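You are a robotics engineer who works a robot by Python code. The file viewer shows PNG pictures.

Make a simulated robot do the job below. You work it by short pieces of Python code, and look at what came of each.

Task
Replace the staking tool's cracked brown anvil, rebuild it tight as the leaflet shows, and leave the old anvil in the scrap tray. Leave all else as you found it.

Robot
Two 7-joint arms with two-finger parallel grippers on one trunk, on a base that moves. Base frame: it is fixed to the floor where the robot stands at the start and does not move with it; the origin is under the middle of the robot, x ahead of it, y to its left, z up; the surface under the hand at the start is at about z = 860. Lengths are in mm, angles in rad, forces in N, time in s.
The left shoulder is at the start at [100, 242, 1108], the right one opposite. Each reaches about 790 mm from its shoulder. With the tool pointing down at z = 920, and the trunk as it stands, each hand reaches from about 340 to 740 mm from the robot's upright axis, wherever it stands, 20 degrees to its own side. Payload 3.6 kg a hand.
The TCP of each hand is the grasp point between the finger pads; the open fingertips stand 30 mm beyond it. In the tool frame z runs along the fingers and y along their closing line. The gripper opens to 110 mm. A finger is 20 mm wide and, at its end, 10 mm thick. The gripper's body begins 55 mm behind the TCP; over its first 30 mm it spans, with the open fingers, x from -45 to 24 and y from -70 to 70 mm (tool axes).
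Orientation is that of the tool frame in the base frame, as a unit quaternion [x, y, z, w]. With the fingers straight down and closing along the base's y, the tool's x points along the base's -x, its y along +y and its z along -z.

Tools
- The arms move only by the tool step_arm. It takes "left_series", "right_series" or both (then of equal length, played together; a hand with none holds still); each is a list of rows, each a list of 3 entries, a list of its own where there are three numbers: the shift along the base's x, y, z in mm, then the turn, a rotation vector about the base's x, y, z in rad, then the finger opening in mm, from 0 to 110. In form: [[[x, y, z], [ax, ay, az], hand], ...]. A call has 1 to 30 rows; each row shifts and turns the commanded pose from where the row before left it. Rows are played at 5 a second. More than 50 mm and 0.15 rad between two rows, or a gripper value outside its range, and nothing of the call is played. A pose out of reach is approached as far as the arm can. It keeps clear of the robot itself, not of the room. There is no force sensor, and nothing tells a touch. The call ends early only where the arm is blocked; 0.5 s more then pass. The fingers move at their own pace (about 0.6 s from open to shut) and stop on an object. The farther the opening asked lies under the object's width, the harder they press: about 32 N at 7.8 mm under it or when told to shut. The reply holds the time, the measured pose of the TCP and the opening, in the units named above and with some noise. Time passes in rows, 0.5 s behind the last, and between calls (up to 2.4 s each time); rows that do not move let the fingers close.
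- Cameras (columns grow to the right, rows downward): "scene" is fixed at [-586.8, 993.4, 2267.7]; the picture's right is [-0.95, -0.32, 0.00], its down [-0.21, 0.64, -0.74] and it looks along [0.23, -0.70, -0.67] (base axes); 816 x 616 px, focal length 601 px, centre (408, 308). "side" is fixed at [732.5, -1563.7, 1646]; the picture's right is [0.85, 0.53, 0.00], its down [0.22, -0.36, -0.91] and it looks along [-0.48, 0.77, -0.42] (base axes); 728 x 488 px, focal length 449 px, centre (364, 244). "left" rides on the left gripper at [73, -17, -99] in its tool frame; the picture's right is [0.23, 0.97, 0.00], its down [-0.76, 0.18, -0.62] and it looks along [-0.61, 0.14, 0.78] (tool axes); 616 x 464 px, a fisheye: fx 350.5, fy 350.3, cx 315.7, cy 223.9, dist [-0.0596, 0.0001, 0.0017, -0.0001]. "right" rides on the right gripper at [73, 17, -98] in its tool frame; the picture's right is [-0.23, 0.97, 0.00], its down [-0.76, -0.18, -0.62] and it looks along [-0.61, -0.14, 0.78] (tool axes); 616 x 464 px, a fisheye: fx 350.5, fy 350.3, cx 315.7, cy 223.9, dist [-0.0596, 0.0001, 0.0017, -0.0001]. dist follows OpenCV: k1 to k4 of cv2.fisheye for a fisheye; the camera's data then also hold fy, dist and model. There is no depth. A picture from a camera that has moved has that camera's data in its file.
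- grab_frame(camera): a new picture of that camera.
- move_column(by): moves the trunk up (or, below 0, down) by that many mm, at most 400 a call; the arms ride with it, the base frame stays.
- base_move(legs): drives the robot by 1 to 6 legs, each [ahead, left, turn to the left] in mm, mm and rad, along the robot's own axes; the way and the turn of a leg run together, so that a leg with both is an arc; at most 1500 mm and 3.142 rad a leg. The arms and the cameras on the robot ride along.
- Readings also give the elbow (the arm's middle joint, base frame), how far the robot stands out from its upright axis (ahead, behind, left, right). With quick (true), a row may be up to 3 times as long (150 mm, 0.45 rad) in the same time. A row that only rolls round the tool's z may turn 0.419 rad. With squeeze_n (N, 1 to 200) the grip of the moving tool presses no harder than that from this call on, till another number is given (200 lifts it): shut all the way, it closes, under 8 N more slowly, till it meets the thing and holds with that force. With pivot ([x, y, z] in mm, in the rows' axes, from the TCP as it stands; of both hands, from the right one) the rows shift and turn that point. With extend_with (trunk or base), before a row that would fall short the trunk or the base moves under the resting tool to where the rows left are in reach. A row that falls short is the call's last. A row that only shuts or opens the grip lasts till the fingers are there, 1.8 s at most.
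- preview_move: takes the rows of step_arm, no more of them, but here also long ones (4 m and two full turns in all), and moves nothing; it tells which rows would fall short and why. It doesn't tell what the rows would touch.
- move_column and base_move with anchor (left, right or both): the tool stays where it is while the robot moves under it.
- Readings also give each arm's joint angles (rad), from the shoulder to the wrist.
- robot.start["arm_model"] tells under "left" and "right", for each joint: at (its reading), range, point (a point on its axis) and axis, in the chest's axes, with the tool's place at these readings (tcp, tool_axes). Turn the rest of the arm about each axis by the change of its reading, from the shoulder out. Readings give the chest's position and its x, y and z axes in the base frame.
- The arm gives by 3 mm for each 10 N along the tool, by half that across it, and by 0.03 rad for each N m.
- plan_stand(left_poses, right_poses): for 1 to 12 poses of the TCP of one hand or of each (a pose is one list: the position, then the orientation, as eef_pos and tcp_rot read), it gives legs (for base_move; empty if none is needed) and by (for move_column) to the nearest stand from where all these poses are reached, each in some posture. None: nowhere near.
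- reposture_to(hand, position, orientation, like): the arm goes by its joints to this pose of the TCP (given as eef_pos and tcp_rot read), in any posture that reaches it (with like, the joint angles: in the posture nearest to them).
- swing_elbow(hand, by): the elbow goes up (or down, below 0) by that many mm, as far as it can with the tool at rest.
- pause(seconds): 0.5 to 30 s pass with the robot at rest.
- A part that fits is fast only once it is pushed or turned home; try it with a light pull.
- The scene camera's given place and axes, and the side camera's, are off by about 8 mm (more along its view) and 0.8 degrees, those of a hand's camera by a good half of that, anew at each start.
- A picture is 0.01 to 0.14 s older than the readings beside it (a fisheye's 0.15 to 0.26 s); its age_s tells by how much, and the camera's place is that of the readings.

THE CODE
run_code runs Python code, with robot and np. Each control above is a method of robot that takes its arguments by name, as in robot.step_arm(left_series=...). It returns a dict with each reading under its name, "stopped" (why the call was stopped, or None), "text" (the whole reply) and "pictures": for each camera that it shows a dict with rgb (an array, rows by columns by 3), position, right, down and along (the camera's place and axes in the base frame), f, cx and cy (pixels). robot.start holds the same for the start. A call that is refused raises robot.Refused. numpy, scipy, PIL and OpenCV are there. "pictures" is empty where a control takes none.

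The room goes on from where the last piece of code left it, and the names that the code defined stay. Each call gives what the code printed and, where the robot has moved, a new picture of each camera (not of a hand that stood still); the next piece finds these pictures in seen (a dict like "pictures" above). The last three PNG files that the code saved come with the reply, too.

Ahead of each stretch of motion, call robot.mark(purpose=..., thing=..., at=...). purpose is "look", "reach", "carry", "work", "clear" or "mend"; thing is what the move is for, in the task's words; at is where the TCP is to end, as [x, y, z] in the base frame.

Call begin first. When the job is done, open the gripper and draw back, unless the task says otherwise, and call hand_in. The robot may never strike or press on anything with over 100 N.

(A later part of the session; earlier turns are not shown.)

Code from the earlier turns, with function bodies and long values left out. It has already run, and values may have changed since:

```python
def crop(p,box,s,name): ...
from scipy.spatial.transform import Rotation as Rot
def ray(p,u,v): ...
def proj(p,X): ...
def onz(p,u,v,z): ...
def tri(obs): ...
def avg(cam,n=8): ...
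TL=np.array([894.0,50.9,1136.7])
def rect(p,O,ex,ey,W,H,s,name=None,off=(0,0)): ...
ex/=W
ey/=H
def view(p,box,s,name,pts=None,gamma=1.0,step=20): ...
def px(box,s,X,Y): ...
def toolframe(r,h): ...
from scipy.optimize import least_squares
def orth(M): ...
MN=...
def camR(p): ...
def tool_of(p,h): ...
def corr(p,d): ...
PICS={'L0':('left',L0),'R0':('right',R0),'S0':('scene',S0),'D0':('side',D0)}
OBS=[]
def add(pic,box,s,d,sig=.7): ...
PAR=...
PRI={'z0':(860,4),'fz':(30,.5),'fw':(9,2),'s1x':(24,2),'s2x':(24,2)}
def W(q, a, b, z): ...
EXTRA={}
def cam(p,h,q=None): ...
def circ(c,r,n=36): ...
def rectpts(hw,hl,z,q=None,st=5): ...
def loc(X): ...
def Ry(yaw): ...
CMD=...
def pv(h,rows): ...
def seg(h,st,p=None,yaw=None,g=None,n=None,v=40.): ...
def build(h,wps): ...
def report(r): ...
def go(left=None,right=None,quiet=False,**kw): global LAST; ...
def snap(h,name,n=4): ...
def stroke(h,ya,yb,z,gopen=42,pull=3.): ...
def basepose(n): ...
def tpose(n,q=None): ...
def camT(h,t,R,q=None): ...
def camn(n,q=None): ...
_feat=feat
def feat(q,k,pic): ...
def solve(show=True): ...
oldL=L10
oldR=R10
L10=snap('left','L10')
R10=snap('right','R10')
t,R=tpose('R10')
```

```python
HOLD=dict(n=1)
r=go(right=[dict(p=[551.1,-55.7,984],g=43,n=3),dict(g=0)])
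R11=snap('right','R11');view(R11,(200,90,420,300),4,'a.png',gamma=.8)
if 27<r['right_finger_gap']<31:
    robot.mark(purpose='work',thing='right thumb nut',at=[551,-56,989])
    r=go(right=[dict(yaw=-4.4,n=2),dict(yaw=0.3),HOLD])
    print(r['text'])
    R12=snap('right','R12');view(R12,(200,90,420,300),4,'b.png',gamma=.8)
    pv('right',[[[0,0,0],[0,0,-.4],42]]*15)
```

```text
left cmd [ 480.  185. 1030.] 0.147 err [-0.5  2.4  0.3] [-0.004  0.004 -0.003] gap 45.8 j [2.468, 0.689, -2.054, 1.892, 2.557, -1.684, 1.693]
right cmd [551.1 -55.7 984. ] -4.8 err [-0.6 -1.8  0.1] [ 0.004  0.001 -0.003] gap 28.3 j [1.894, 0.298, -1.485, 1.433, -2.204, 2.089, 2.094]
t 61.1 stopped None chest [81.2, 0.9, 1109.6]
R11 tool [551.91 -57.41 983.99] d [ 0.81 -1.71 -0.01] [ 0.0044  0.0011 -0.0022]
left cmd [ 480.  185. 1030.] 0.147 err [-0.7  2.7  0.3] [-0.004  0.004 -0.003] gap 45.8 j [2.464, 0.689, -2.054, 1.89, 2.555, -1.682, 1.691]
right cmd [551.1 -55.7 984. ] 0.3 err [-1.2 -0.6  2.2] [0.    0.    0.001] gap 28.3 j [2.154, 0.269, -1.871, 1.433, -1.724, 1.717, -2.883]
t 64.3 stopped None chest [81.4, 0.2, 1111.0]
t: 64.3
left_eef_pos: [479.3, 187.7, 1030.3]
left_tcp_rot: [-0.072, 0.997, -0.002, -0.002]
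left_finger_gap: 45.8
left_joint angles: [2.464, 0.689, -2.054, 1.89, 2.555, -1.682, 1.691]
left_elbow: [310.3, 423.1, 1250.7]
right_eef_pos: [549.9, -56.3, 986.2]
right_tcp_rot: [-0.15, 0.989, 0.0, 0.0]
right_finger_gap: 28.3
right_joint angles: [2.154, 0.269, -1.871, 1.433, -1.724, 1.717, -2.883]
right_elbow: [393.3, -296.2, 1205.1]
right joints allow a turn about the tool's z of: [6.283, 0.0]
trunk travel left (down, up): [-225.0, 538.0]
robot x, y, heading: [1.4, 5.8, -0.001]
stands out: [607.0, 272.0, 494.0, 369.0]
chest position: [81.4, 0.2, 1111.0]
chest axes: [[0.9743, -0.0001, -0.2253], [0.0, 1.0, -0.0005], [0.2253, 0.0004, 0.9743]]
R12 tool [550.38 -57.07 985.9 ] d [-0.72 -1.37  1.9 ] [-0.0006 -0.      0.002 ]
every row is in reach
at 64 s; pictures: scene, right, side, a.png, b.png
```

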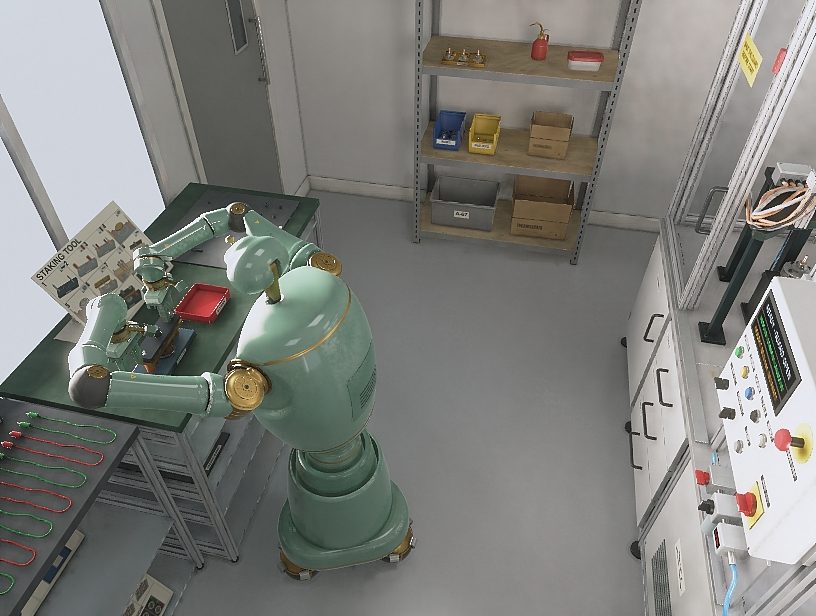

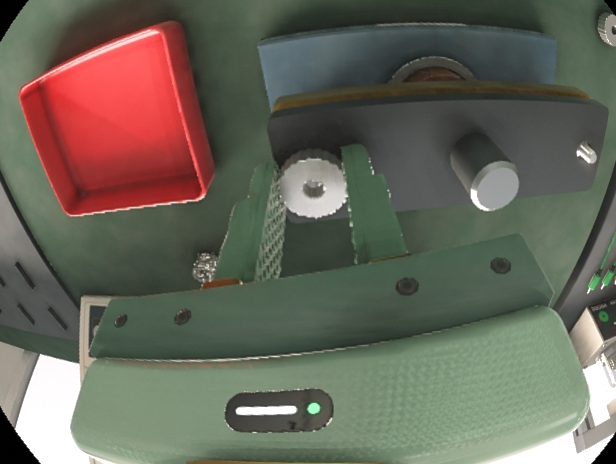

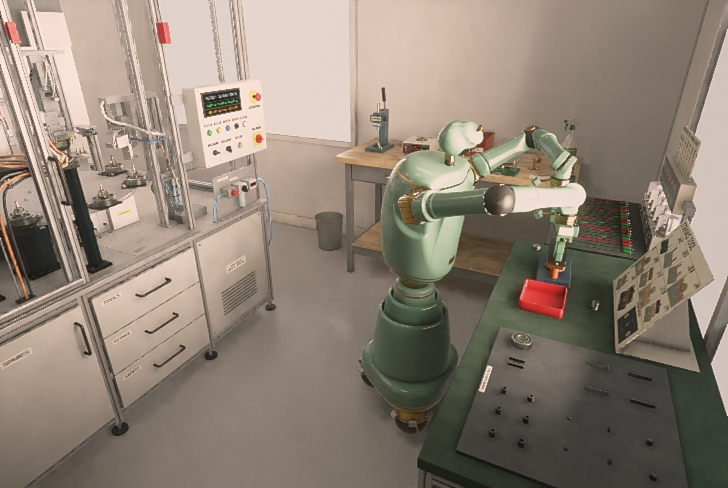

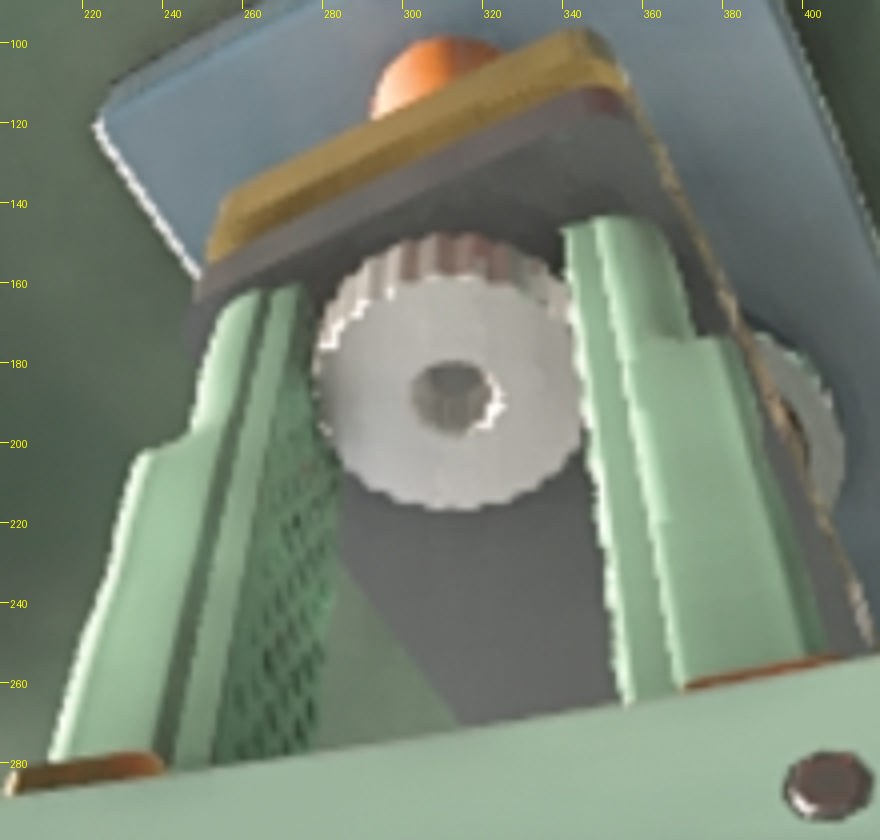

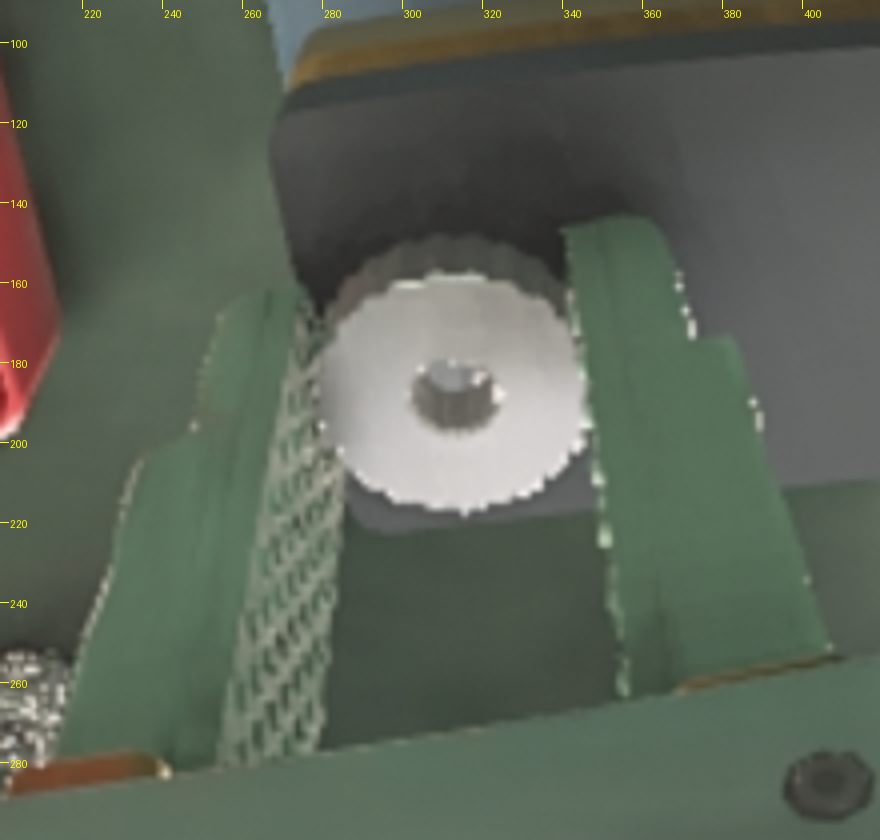

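```python
for z in(985.2,986.3,987.4):
    stroke('right',-5.4,.3,z,pull=0)
    if LAST['stopped']: break
dz=stroke('right',-5.4,.3,988.5)
R13=snap('right','R13');view(R13,(200,90,420,300),4,'a.png',gamma=.8)
```

```text
left cmd [ 480.  185. 1030.] 0.147 err [-1.1  2.4  0.5] [-0.004  0.004 -0.003] gap 45.8 j [2.466, 0.689, -2.054, 1.892, 2.557, -1.682, 1.693]
right cmd [551.1 -55.7 985.2] 0.3 err [-1.7 -1.7  1. ] [0.003 0.005 0.003] gap 28.6 j [2.154, 0.269, -1.864, 1.429, -1.728, 1.73, -2.89]
t 71.8 stopped None chest [81.9, -0.2, 1110.8]
left cmd [ 480.  185. 1030.] 0.147 err [-0.7  2.7  0.3] [-0.004  0.004 -0.003] gap 45.8 j [2.461, 0.688, -2.054, 1.89, 2.553, -1.679, 1.691]
right cmd [551.1 -55.7 986.3] 0.3 err [0.6 0.9 1.2] [-0.001  0.004  0.009] gap 28.4 j [2.162, 0.264, -1.881, 1.426, -1.71, 1.716, -2.897]
t 79.4 stopped None chest [80.8, 2.1, 1110.9]
left cmd [ 480.  185. 1030.] 0.147 err [-0.6  2.3  0.3] [-0.004  0.004 -0.003] gap 45.8 j [2.457, 0.688, -2.054, 1.89, 2.55, -1.677, 1.689]
right cmd [551.1 -55.7 987.4] 0.3 err [ 0.5 -1.1  1.3] [-0.     0.002  0.003] gap 28.8 j [2.161, 0.264, -1.881, 1.424, -1.709, 1.712, -2.89]
t 87.0 stopped None chest [80.7, -0.4, 1112.0]
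left cmd [ 480.  185. 1030.] 0.147 err [-0.9  2.3  0.6] [-0.004  0.004 -0.003] gap 45.8 j [2.456, 0.688, -2.056, 1.89, 2.548, -1.677, 1.689]
right cmd [551.1 -55.7 991.5] 0.3 err [-0.7 -1.  -0.8] [-0.     0.002  0.009] gap 28.9 j [2.168, 0.262, -1.885, 1.421, -1.703, 1.716, -2.901]
t 95.1 stopped None chest [80.3, -0.4, 1112.4]
z before/after pull 989.5 990.7
R13 tool [550.36 -58.17 991.29] d [-0.74 -2.47 -0.21] [-0.0009  0.0028  0.0093]
at 95 s; pictures: scene, right, side, a.png
```

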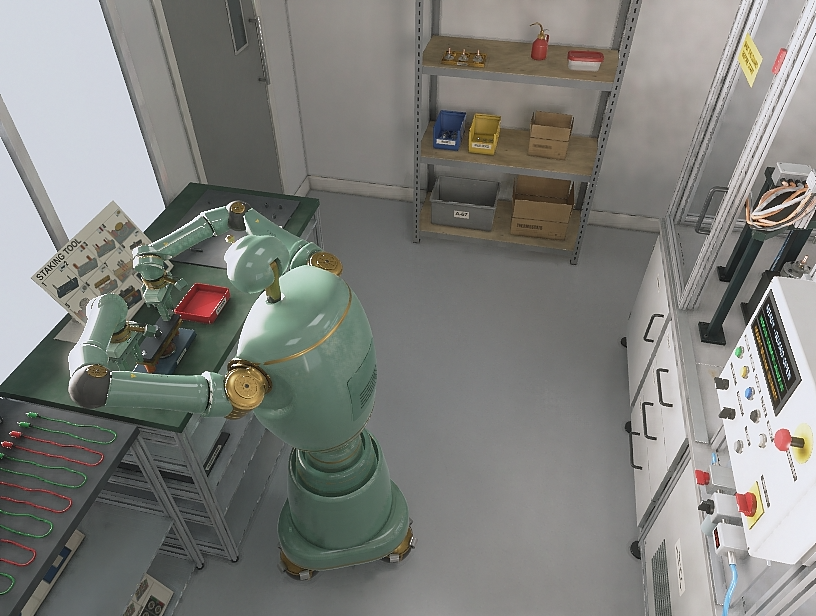

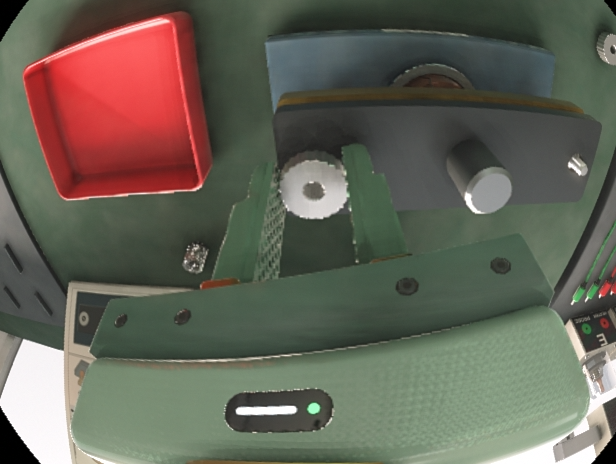

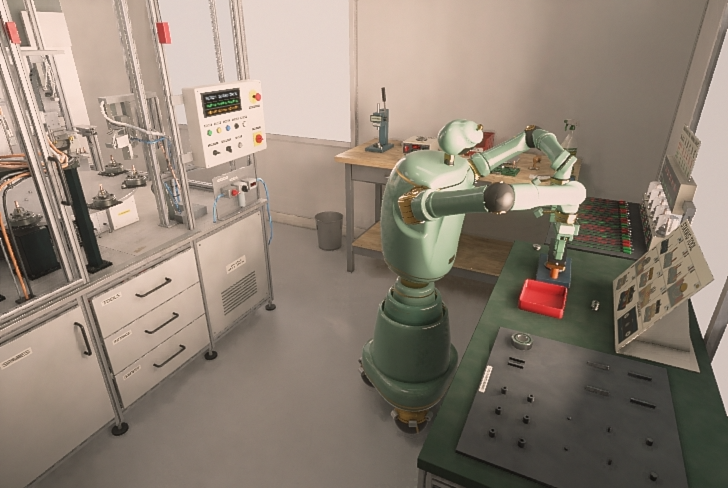

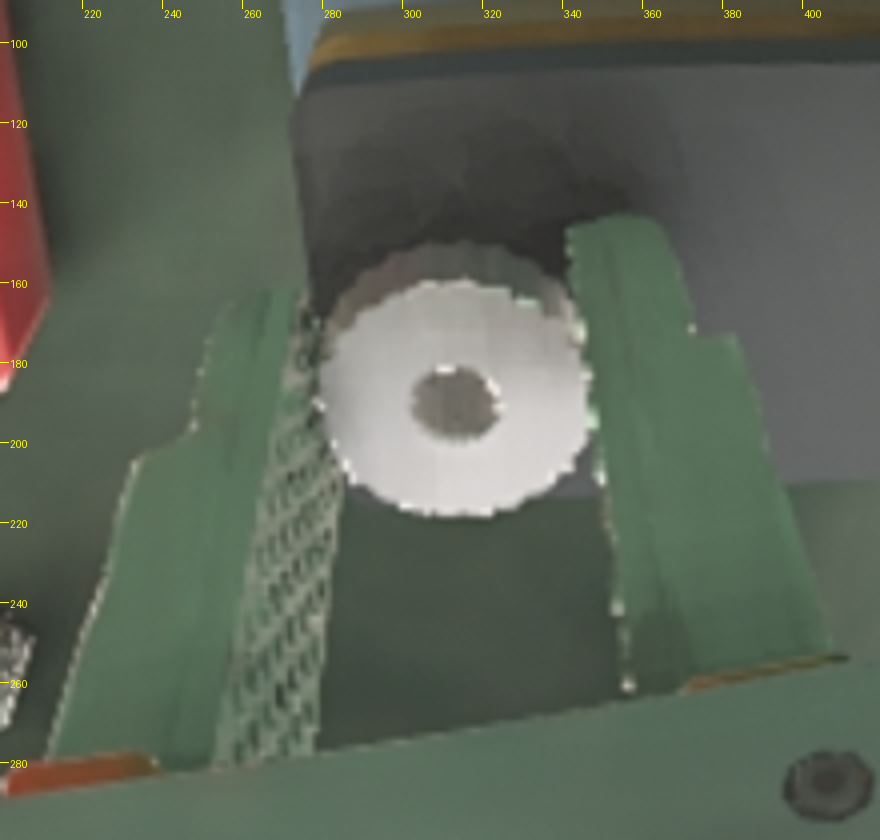

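```python
robot.mark(purpose='carry',thing='right thumb nut',at=[435,-80,892])
r=go(right=[dict(p=[551.1,-55.7,995.5],n=1)])
if r['right_eef_pos'][2]>993.5:
    r=go(right=[dict(p=[551.1,-55.7,1012],n=2),dict(p=[490,-70,1005],n=2),dict(p=[445,-78,960],n=2),dict(p=[435,-80,915],n=2),dict(p=[435,-80,891.8],n=3)])
    R14=snap('right','R14');view(R14,(200,90,420,300),4,'a.png',gamma=.8)
```

```text
left cmd [ 480.  185. 1030.] 0.147 err [-0.7  2.4  0.6] [-0.004  0.004 -0.003] gap 45.8 j [2.456, 0.688, -2.056, 1.89, 2.548, -1.677, 1.689]
right cmd [551.1 -55.7 995.5] 0.3 err [-0.5 -0.7 -0.1] [0.002 0.    0.007] gap 28.9 j [2.176, 0.264, -1.881, 1.422, -1.702, 1.723, -2.904]
t 95.5 stopped None chest [80.4, -0.4, 1112.4]
left cmd [ 480.  185. 1030.] 0.147 err [-0.7  2.3  0.4] [-0.004  0.004 -0.003] gap 45.8 j [2.449, 0.688, -2.056, 1.888, 2.541, -1.672, 1.688]
right cmd [435.  -80.  891.8] 0.3 err [-0.3 -0.4  0.7] [0.    0.    0.007] gap 28.9 j [2.004, 0.457, -1.899, 2.002, -1.936, 1.525, -2.391]
t 98.0 stopped None chest [80.3, 0.8, 1114.5]
R14 tool [433.7  -80.72 890.64] d [-1.3  -0.72 -1.16] [-0.001   0.0035  0.0073]
at 98 s; pictures: scene, right, side, a.png
```

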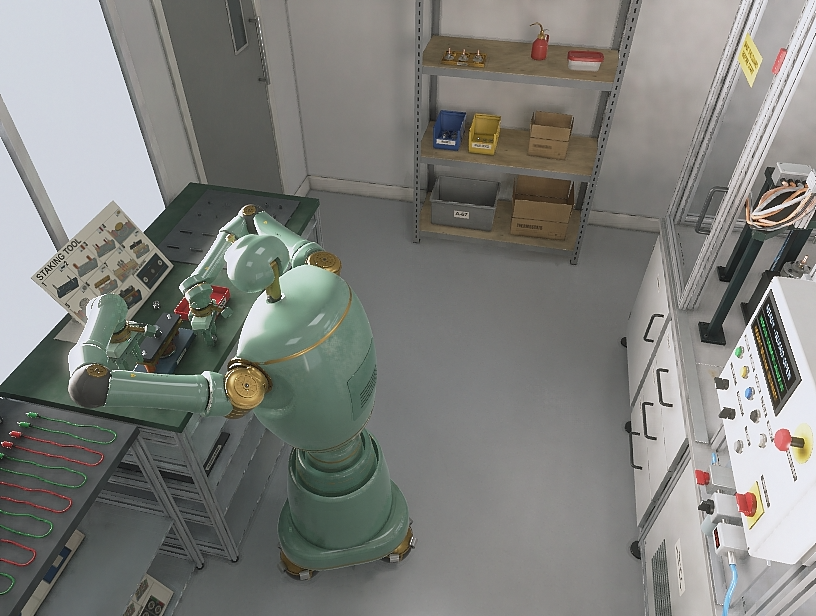

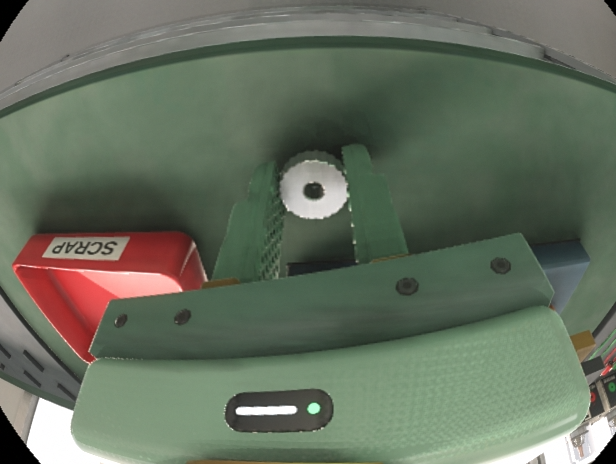

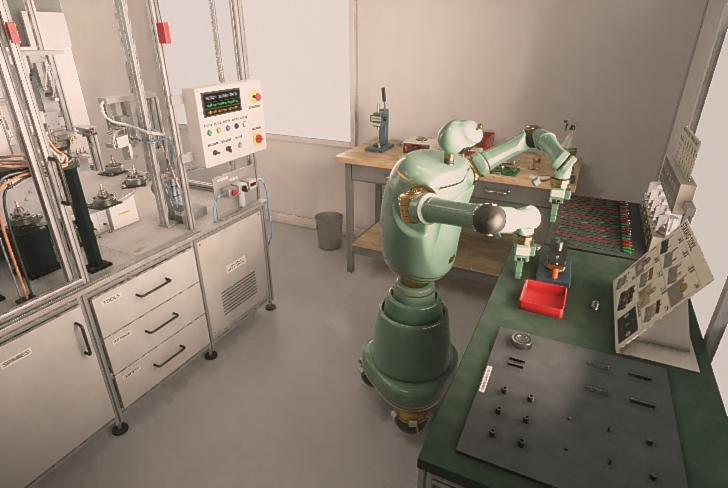

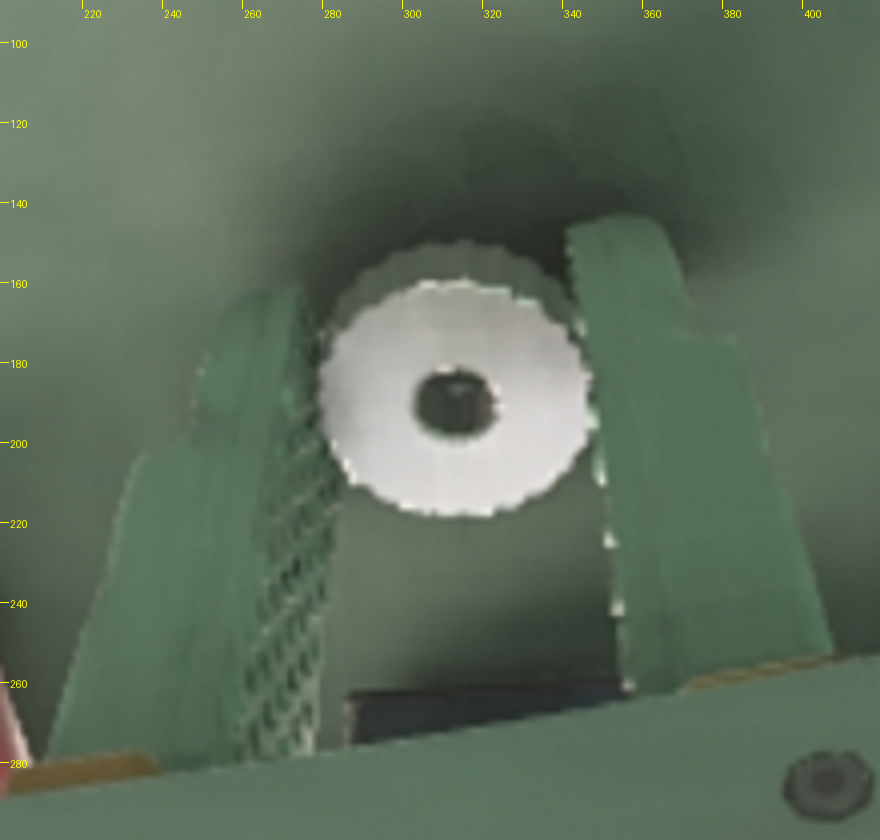

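```python
robot.mark(purpose='clear',thing='right thumb nut',at=[515,-185,1020])
r=go(right=[dict(g=46),dict(p=[435,-80,935],n=2),dict(p=[455,-115,1000],g=55,n=2),dict(p=[515,-185,1020],yaw=0.15,g=70,n=3)],quiet=True)
robot.mark(purpose='reach',thing='top plate',at=[539,21,988])
r=go(left=[dict(p=[539.6,20.0,1030],yaw=0.15,g=40),HOLD])
L15=snap('left','L15');R15=snap('right','R15')
pts=np.vstack([circ(W(PAR,0,s*PAR['d'],PAR['zs']),3,12) for s in(-1,1)]+[circ(W(PAR,0,0,PAR['zk']),10)]+[rectpts(28,94,950),rectpts(PAR['bw'],PAR['bl'],PAR['z0']+PAR['bh'])])
view(L15,(90,20,560,260),3.2,'a.png',proj(camn('L15'),pts),gamma=.8);view(R15,(330,0,616,260),4.5,'b.png',proj(camn('R15'),pts),gamma=.8)
```

```text
left cmd [ 539.6   20.  1030. ] 0.15 err [-1.5  1.   0.8] [ 0.002  0.004 -0.004] gap 39.8 j [2.3, 0.14, -1.967, 1.354, 2.649, -1.686, 1.721]
right cmd [ 515. -185. 1020.] 0.15 err [-0.3 -1.3  0.1] [0.    0.    0.004] gap 69.8 j [2.279, 0.667, -1.909, 1.747, -1.763, 1.792, -2.854]
t 102.1 stopped None chest [80.4, 0.4, 1114.5]
L15 tool [ 538.53   18.73 1029.39] d [-1.07 -1.27 -0.61] [ 0.0006  0.0018 -0.0064]
R15 tool [ 513.17 -187.01 1019.73] d [-1.83 -2.01 -0.27] [0.0002 0.0023 0.0037]
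at 102 s; pictures: scene, right, left, side, a.png, b.png
```

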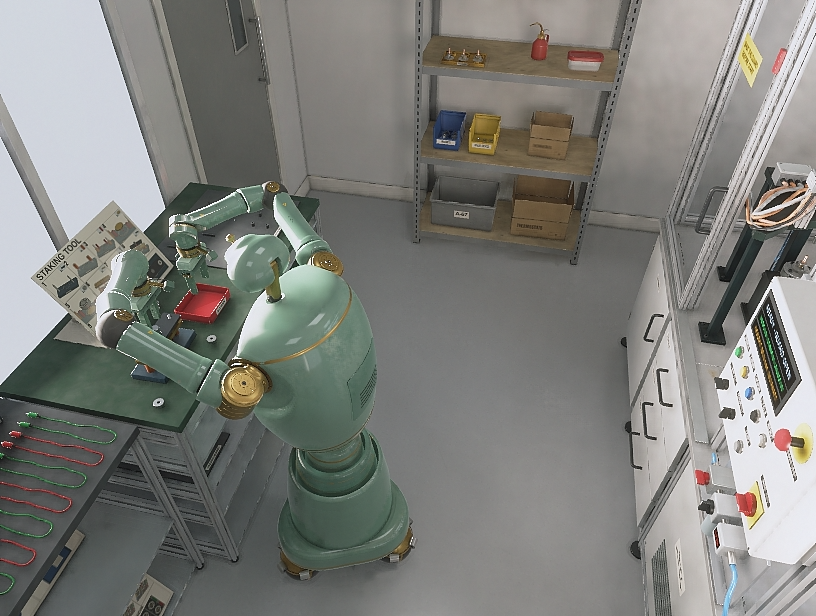

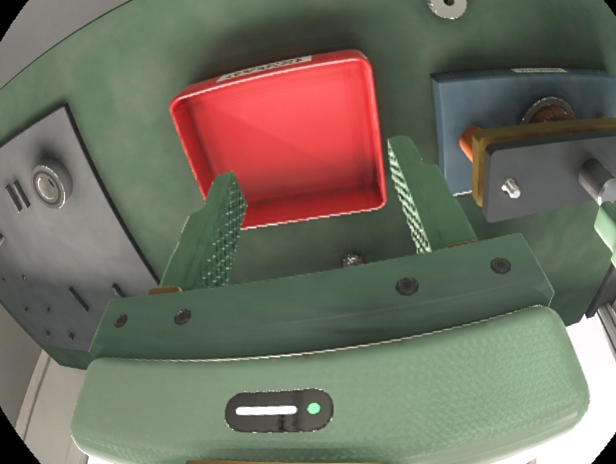

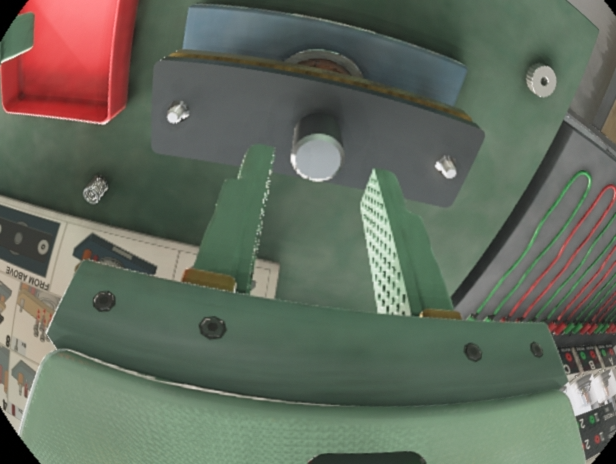

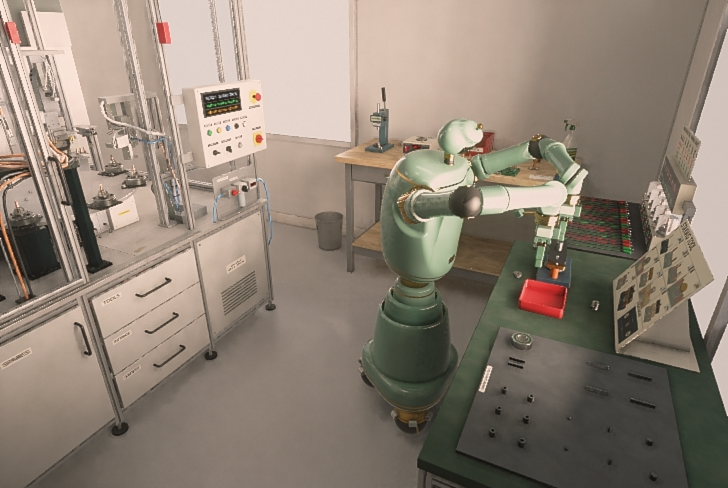

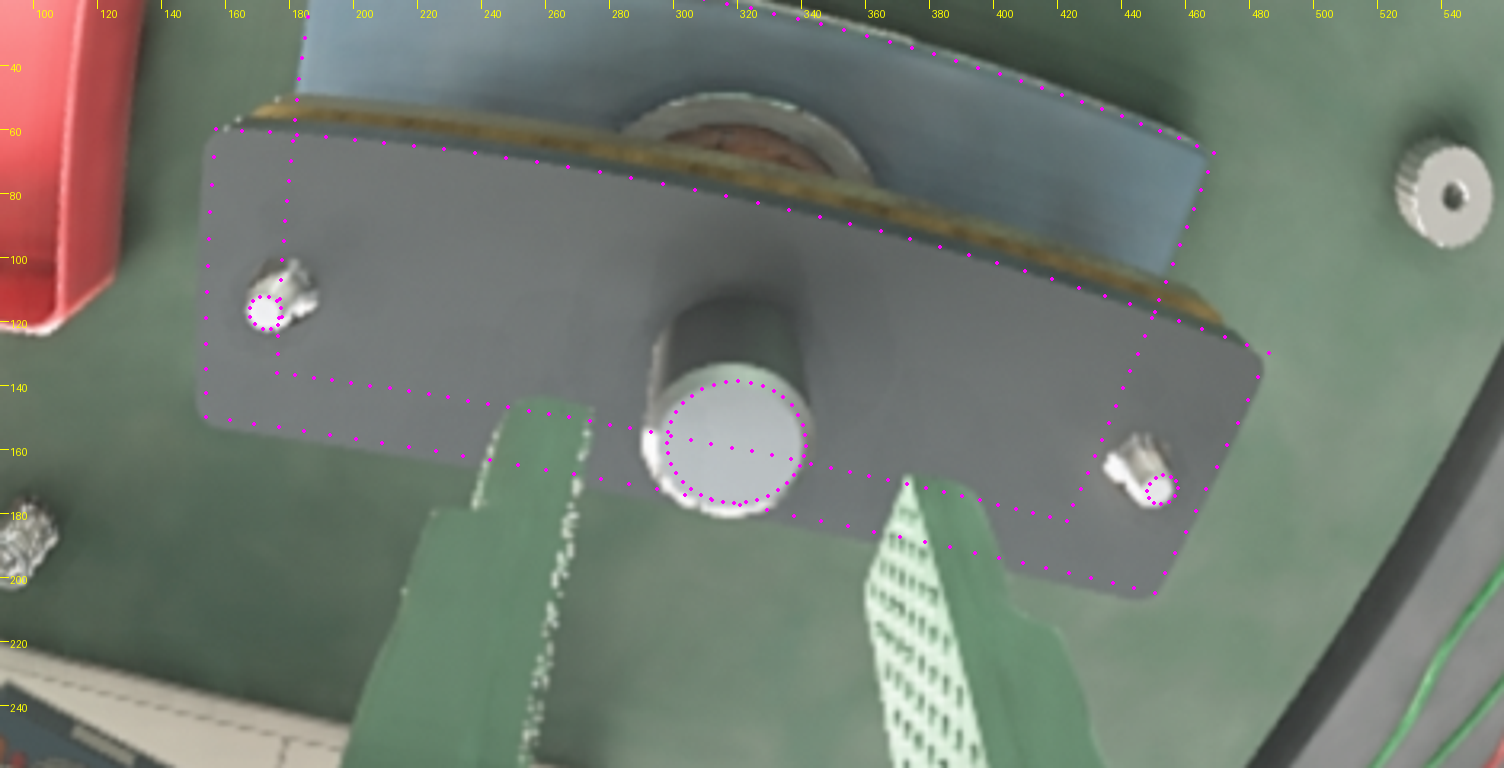

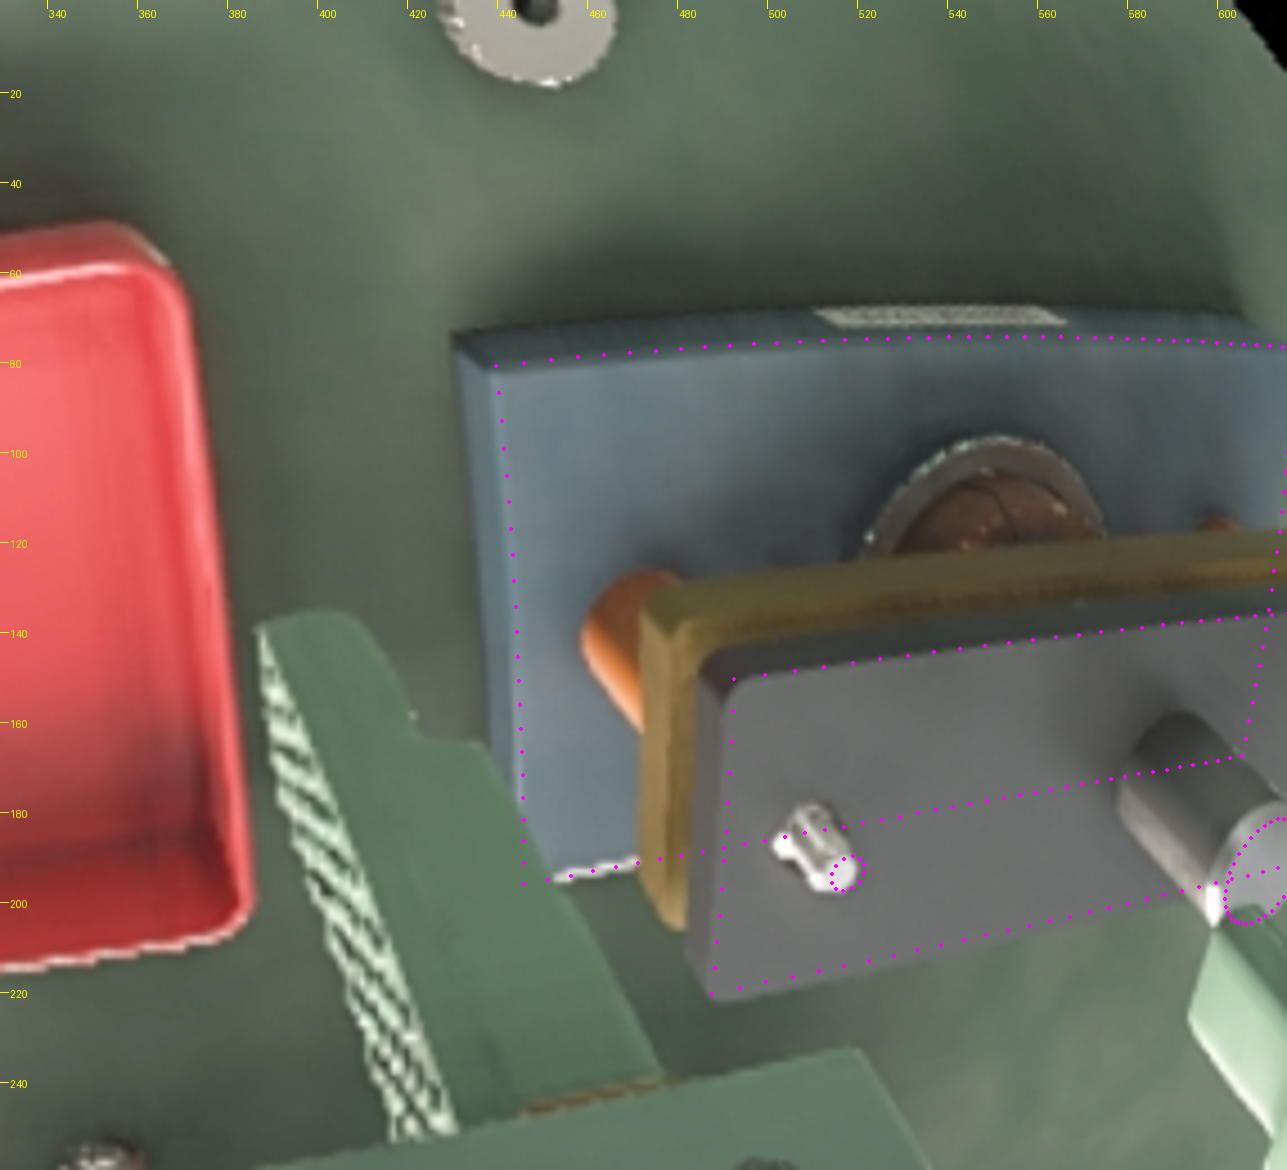

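```python
add('L15',(90,20),3.2,{'stR':(264,314),'stL':(1155,492),'knob':(731,447),'bFLt':(1209,156,1)})
add('R15',(330,0),4.5,{'stR':(842,875),'bFRt':(497,373),'bFRb':(451,332),'fn+':(256,626)})
solve()
t,R=tpose('L15');print(W(PAR,0,0,PAR['zk'])-t)
```

```text
cx 539.7±0.5; cy 20.4±0.4; yaw 0.1498±0.0021; z0 857.4±1.2; bh 21.3±0.9; bl 104.3±0.3; bw 53.8±0.3; d 77.9±0.3; zn 965.7±0.8; zk 980.7±0.8; fw 9.7±0.1; fz 29.9±0.5; s1x 23.4±0.6; s1y 45.1±0.4; s1z -62.4±0.6; s2x 23.5±0.6; s2y 24.7±0.3; s2z -62.5±0.7; left0 -1.6±0.3; left1 -3.3±0.5; left2 3.3±0.5; left3 -0.0056±0.0026; left4 0.0006±0.0022; left5 0.0030±0.0015; right0 0.3±0.3; right1 1.9±0.5; right2 -9.5±0.5; right3 0.0030±0.0026; right4 0.0034±0.0023; right5 0.0028±0.0015; zs 961.2±0.9
rms 0.7455908152663052
('L0', 'ff+') [0.4 1.3]
('R0', 'bFLb') [-1.3  0.7]
('R10', 'bFRt') [ 0.6 -1.4]
('R10', 'bFRb') [-2.4  0.6]
('L10', 'fn-') [ 1.3 -0. ]
('L10', 'fn+') [-1.7 -0.9]
L0 [ 465.9  252.3 1071.1] vs cam [-0.4 -0.3  0.2] vs eef [ 0.2 -0.2  0.2] vs cmd 
L1 [ 527.9   97.4 1018.5] vs cam [1.1 0.9 0.6] vs eef [ 0.6 -1.1  0.2] vs cmd 
L10 [ 478.9  186.  1028.8] vs cam [ 0.3  1.7 -1. ] vs eef [-0.4 -1.2 -1.6] vs cmd [-1.1  1.  -1.2]
L15 [ 537.7   20.2 1030.4] vs cam [-0.8  1.4  1. ] vs eef [-0.4 -0.8 -0.4] vs cmd [-1.9  0.2  0.4]
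R0 [ 455.5 -135.  1030.9] vs cam [ 0.4 -0.4  0. ] vs eef [-0.6  0.2 -0.1] vs cmd 
R10 [ 550.3  -58.9 1018.3] vs cam [-0.6 -0.4 -1.2] vs eef [ 0.9 -1.3  0.8] vs cmd [-0.  -2.   0.3]
R15 [ 513.7 -186.3 1020. ] vs cam [0.5 0.7 0.3] vs eef [-1.  -0.  -0.1] vs cmd [-1.3 -1.3 -0. ]
R8 [ 455.  -135.7 1031.8] vs cam [-0.3  0.6  0.7] vs eef [0.7 0.1 0.1] vs cmd [-0.1 -1.1  0.9]
[  1.97611629   0.26654874 -49.68296476]
at 102 s; pictures: none, as the robot has not moved
```

```python
PT=np.array([541.2,20.3,985.])
r=go(left=[dict(p=PT,n=3),dict(g=0)])
L16=snap('left','L16');R16=snap('right','R16')
if 19<r['left_finger_gap']<27:
    robot.mark(purpose='carry',thing='top plate',at=[670,130,894])
    r=go(left=[dict(p=PT+[0,0,8],n=2),dict(p=PT+[0,0,32],n=3),HOLD])
    L17=snap('left','L17');R17=snap('right','R17')
    view(L16,(70,20,560,280),3,'a.png',gamma=.8);view(L17,(70,20,560,280),3,'b.png',gamma=.8);view(R17,(400,60,616,270),5,'c.png',gamma=.8)
```

```text
left cmd [541.2  20.3 985. ] 0.15 err [-1.8 -0.  -1.8] [ 0.002  0.006 -0.004] gap 24.8 j [2.22, 0.147, -1.988, 1.395, 2.538, -1.592, 1.716]
right cmd [ 515. -185. 1020.] 0.15 err [-0.6 -0.9  0.3] [0.    0.    0.004] gap 69.8 j [2.279, 0.667, -1.909, 1.747, -1.763, 1.792, -2.854]
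t 103.6 stopped None chest [80.1, 0.8, 1114.5]
L16 tool [539.36  20.15 983.73] d [-1.84 -0.15 -1.27] [ 0.      0.0039 -0.0039]
R16 tool [ 512.9  -186.63 1019.95] d [-2.1  -1.63 -0.05] [-0.0001  0.002   0.0038]
left cmd [ 541.2   20.3 1017. ] 0.15 err [-1.5  1.2 -0.1] [ 0.002  0.004 -0.004] gap 25.0 j [2.272, 0.147, -1.967, 1.367, 2.613, -1.665, 1.723]
right cmd [ 515. -185. 1020.] 0.15 err [-0.2 -1.   0.3] [0.    0.    0.004] gap 69.8 j [2.279, 0.667, -1.909, 1.747, -1.763, 1.792, -2.855]
t 104.9 stopped None chest [80.6, 0.6, 1114.5]
L17 tool [ 540.24   20.53 1016.54] d [-0.96  0.23 -0.46] [ 0.0025  0.0034 -0.0048]
R17 tool [ 513.27 -186.71 1019.93] d [-1.73 -1.71 -0.07] [0.0001 0.0023 0.0038]
at 105 s; pictures: scene, left, side, a.png, b.png, c.png
```

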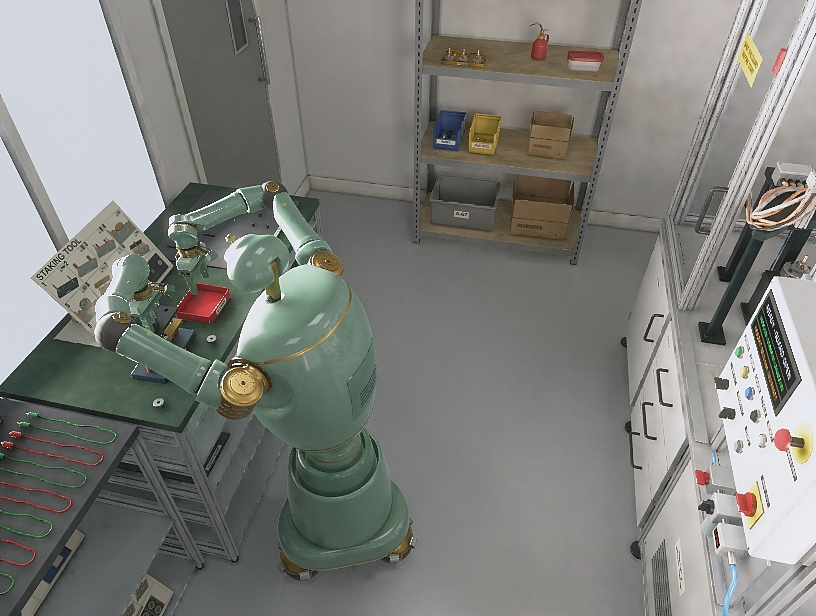

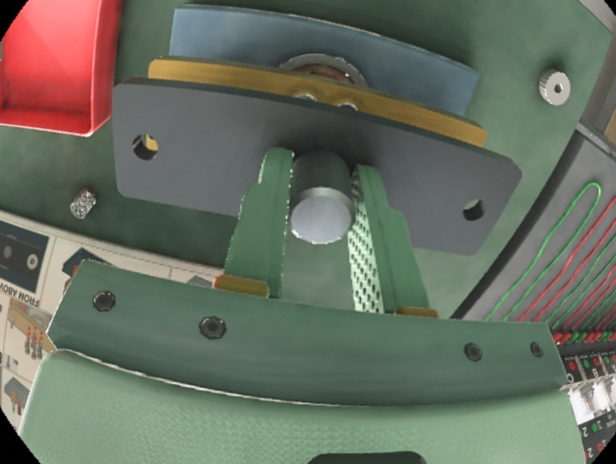

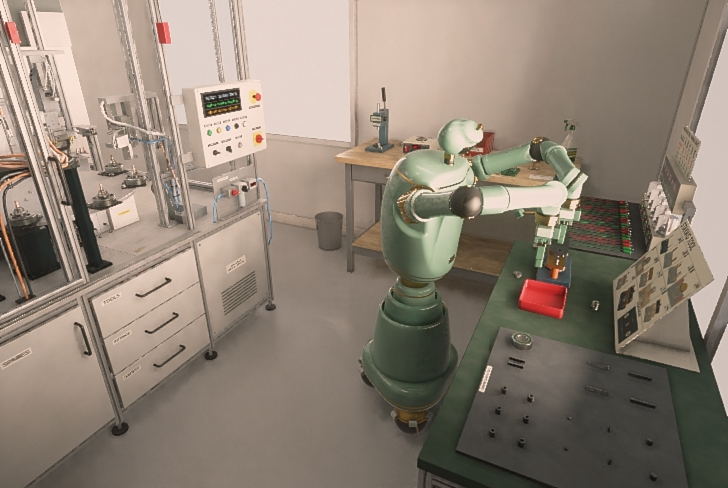

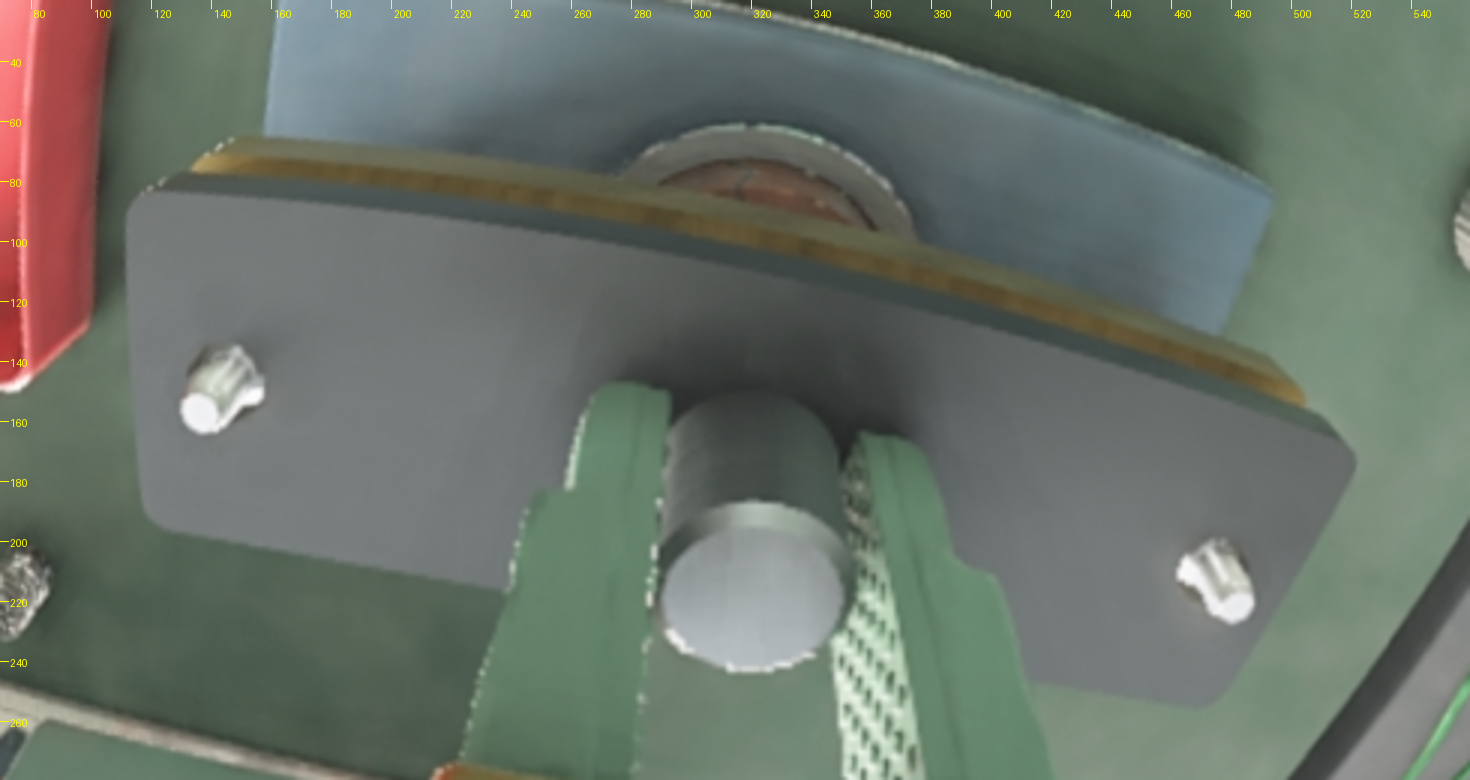

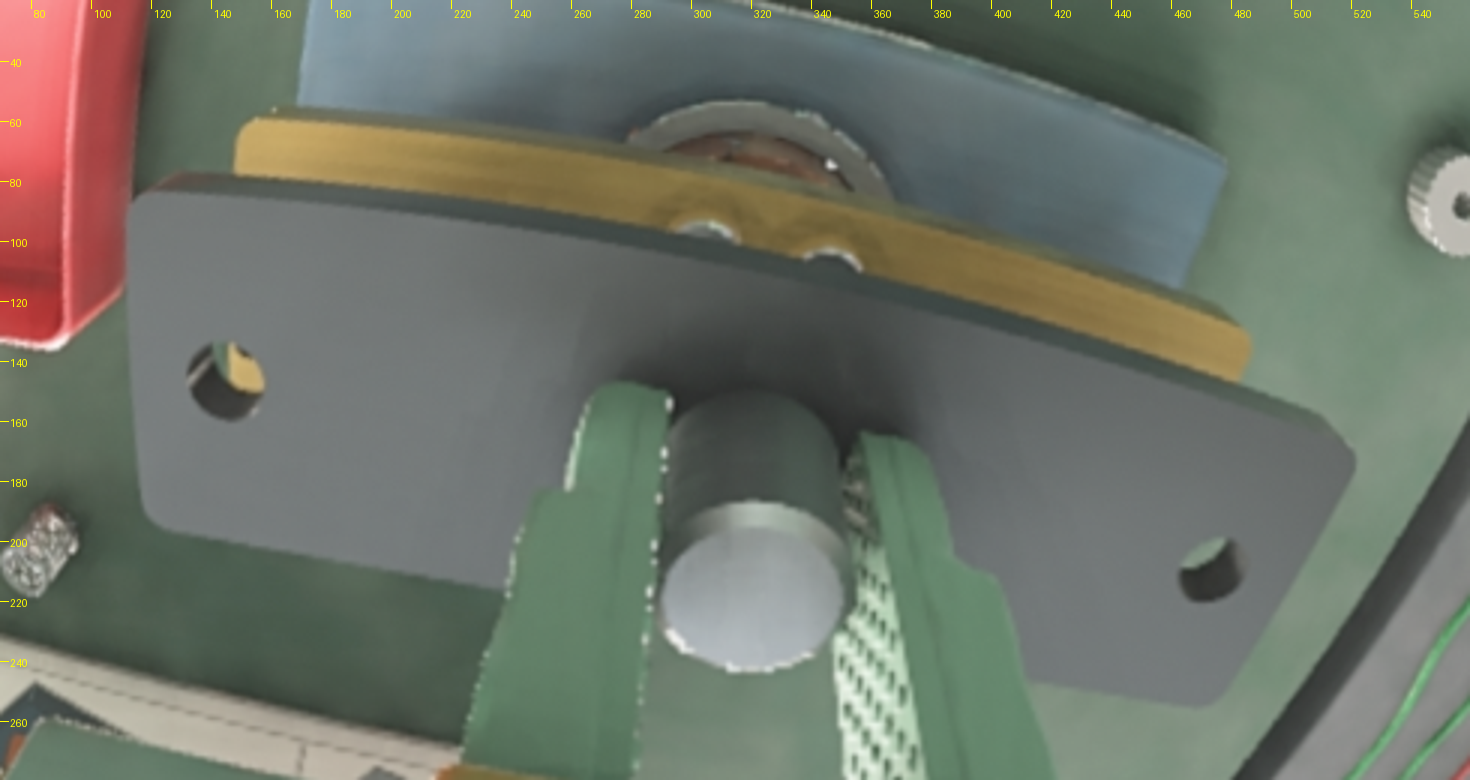

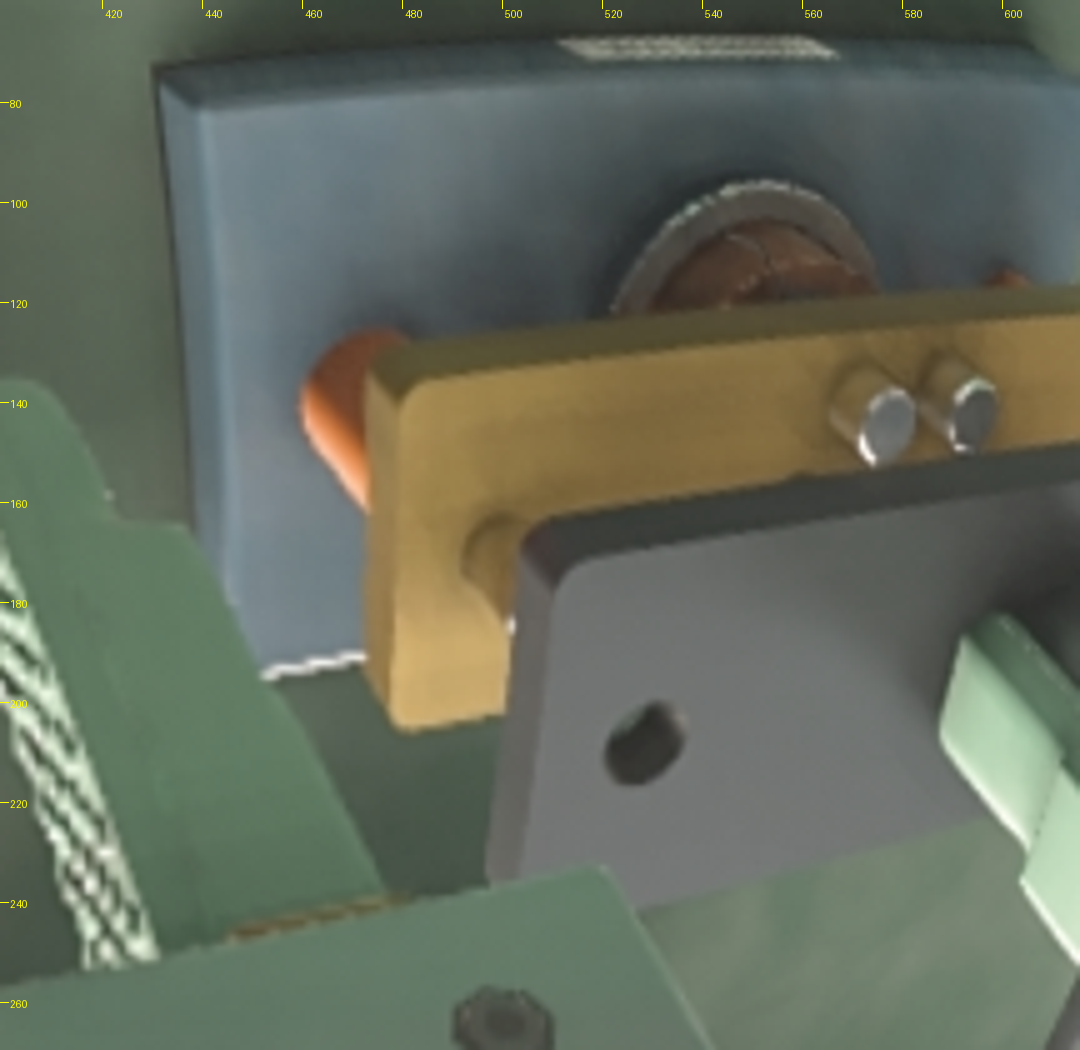

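```python
PB=np.array([675.,150.,901.])
pv('left',[[list(np.array([675,150,1000])-CMD['left']['p']),[0,0,0],0],[[0,0,-100],[0,0,0],0]])
r=go(left=[dict(p=[600,75,1017],n=3),dict(p=[660,135,980],n=3),dict(p=[675,150,925],n=2),dict(p=[675,150,907],n=2),dict(p=PB,n=2),HOLD])
L18=snap('left','L18');R18=snap('right','R18')
view(L18,(70,0,560,280),3,'a.png',gamma=.8);view(R18,(400,60,616,270),5,'c.png',gamma=.8)
```

```text
every row is in reach
left cmd [675. 150. 901.] 0.15 err [-1.2  0.3 -1. ] [ 0.002  0.004 -0.004] gap 25.0 j [1.88, 0.182, -1.887, 0.744, 2.375, -1.719, 1.203]
right cmd [ 515. -185. 1020.] 0.15 err [ 0.2 -0.8  0. ] [0.    0.    0.004] gap 69.8 j [2.29, 0.668, -1.908, 1.751, -1.759, 1.801, -2.857]
t 107.6 stopped None chest [82.3, -1.5, 1110.2]
L18 tool [673.73 150.09 900.65] d [-1.27  0.09 -0.35] [ 0.0005  0.0038 -0.0025]
R18 tool [ 514.72 -186.47 1020.3 ] d [-0.28 -1.47  0.3 ] [-0.0012  0.0028  0.0033]
at 108 s; pictures: scene, left, side, a.png, c.png
```

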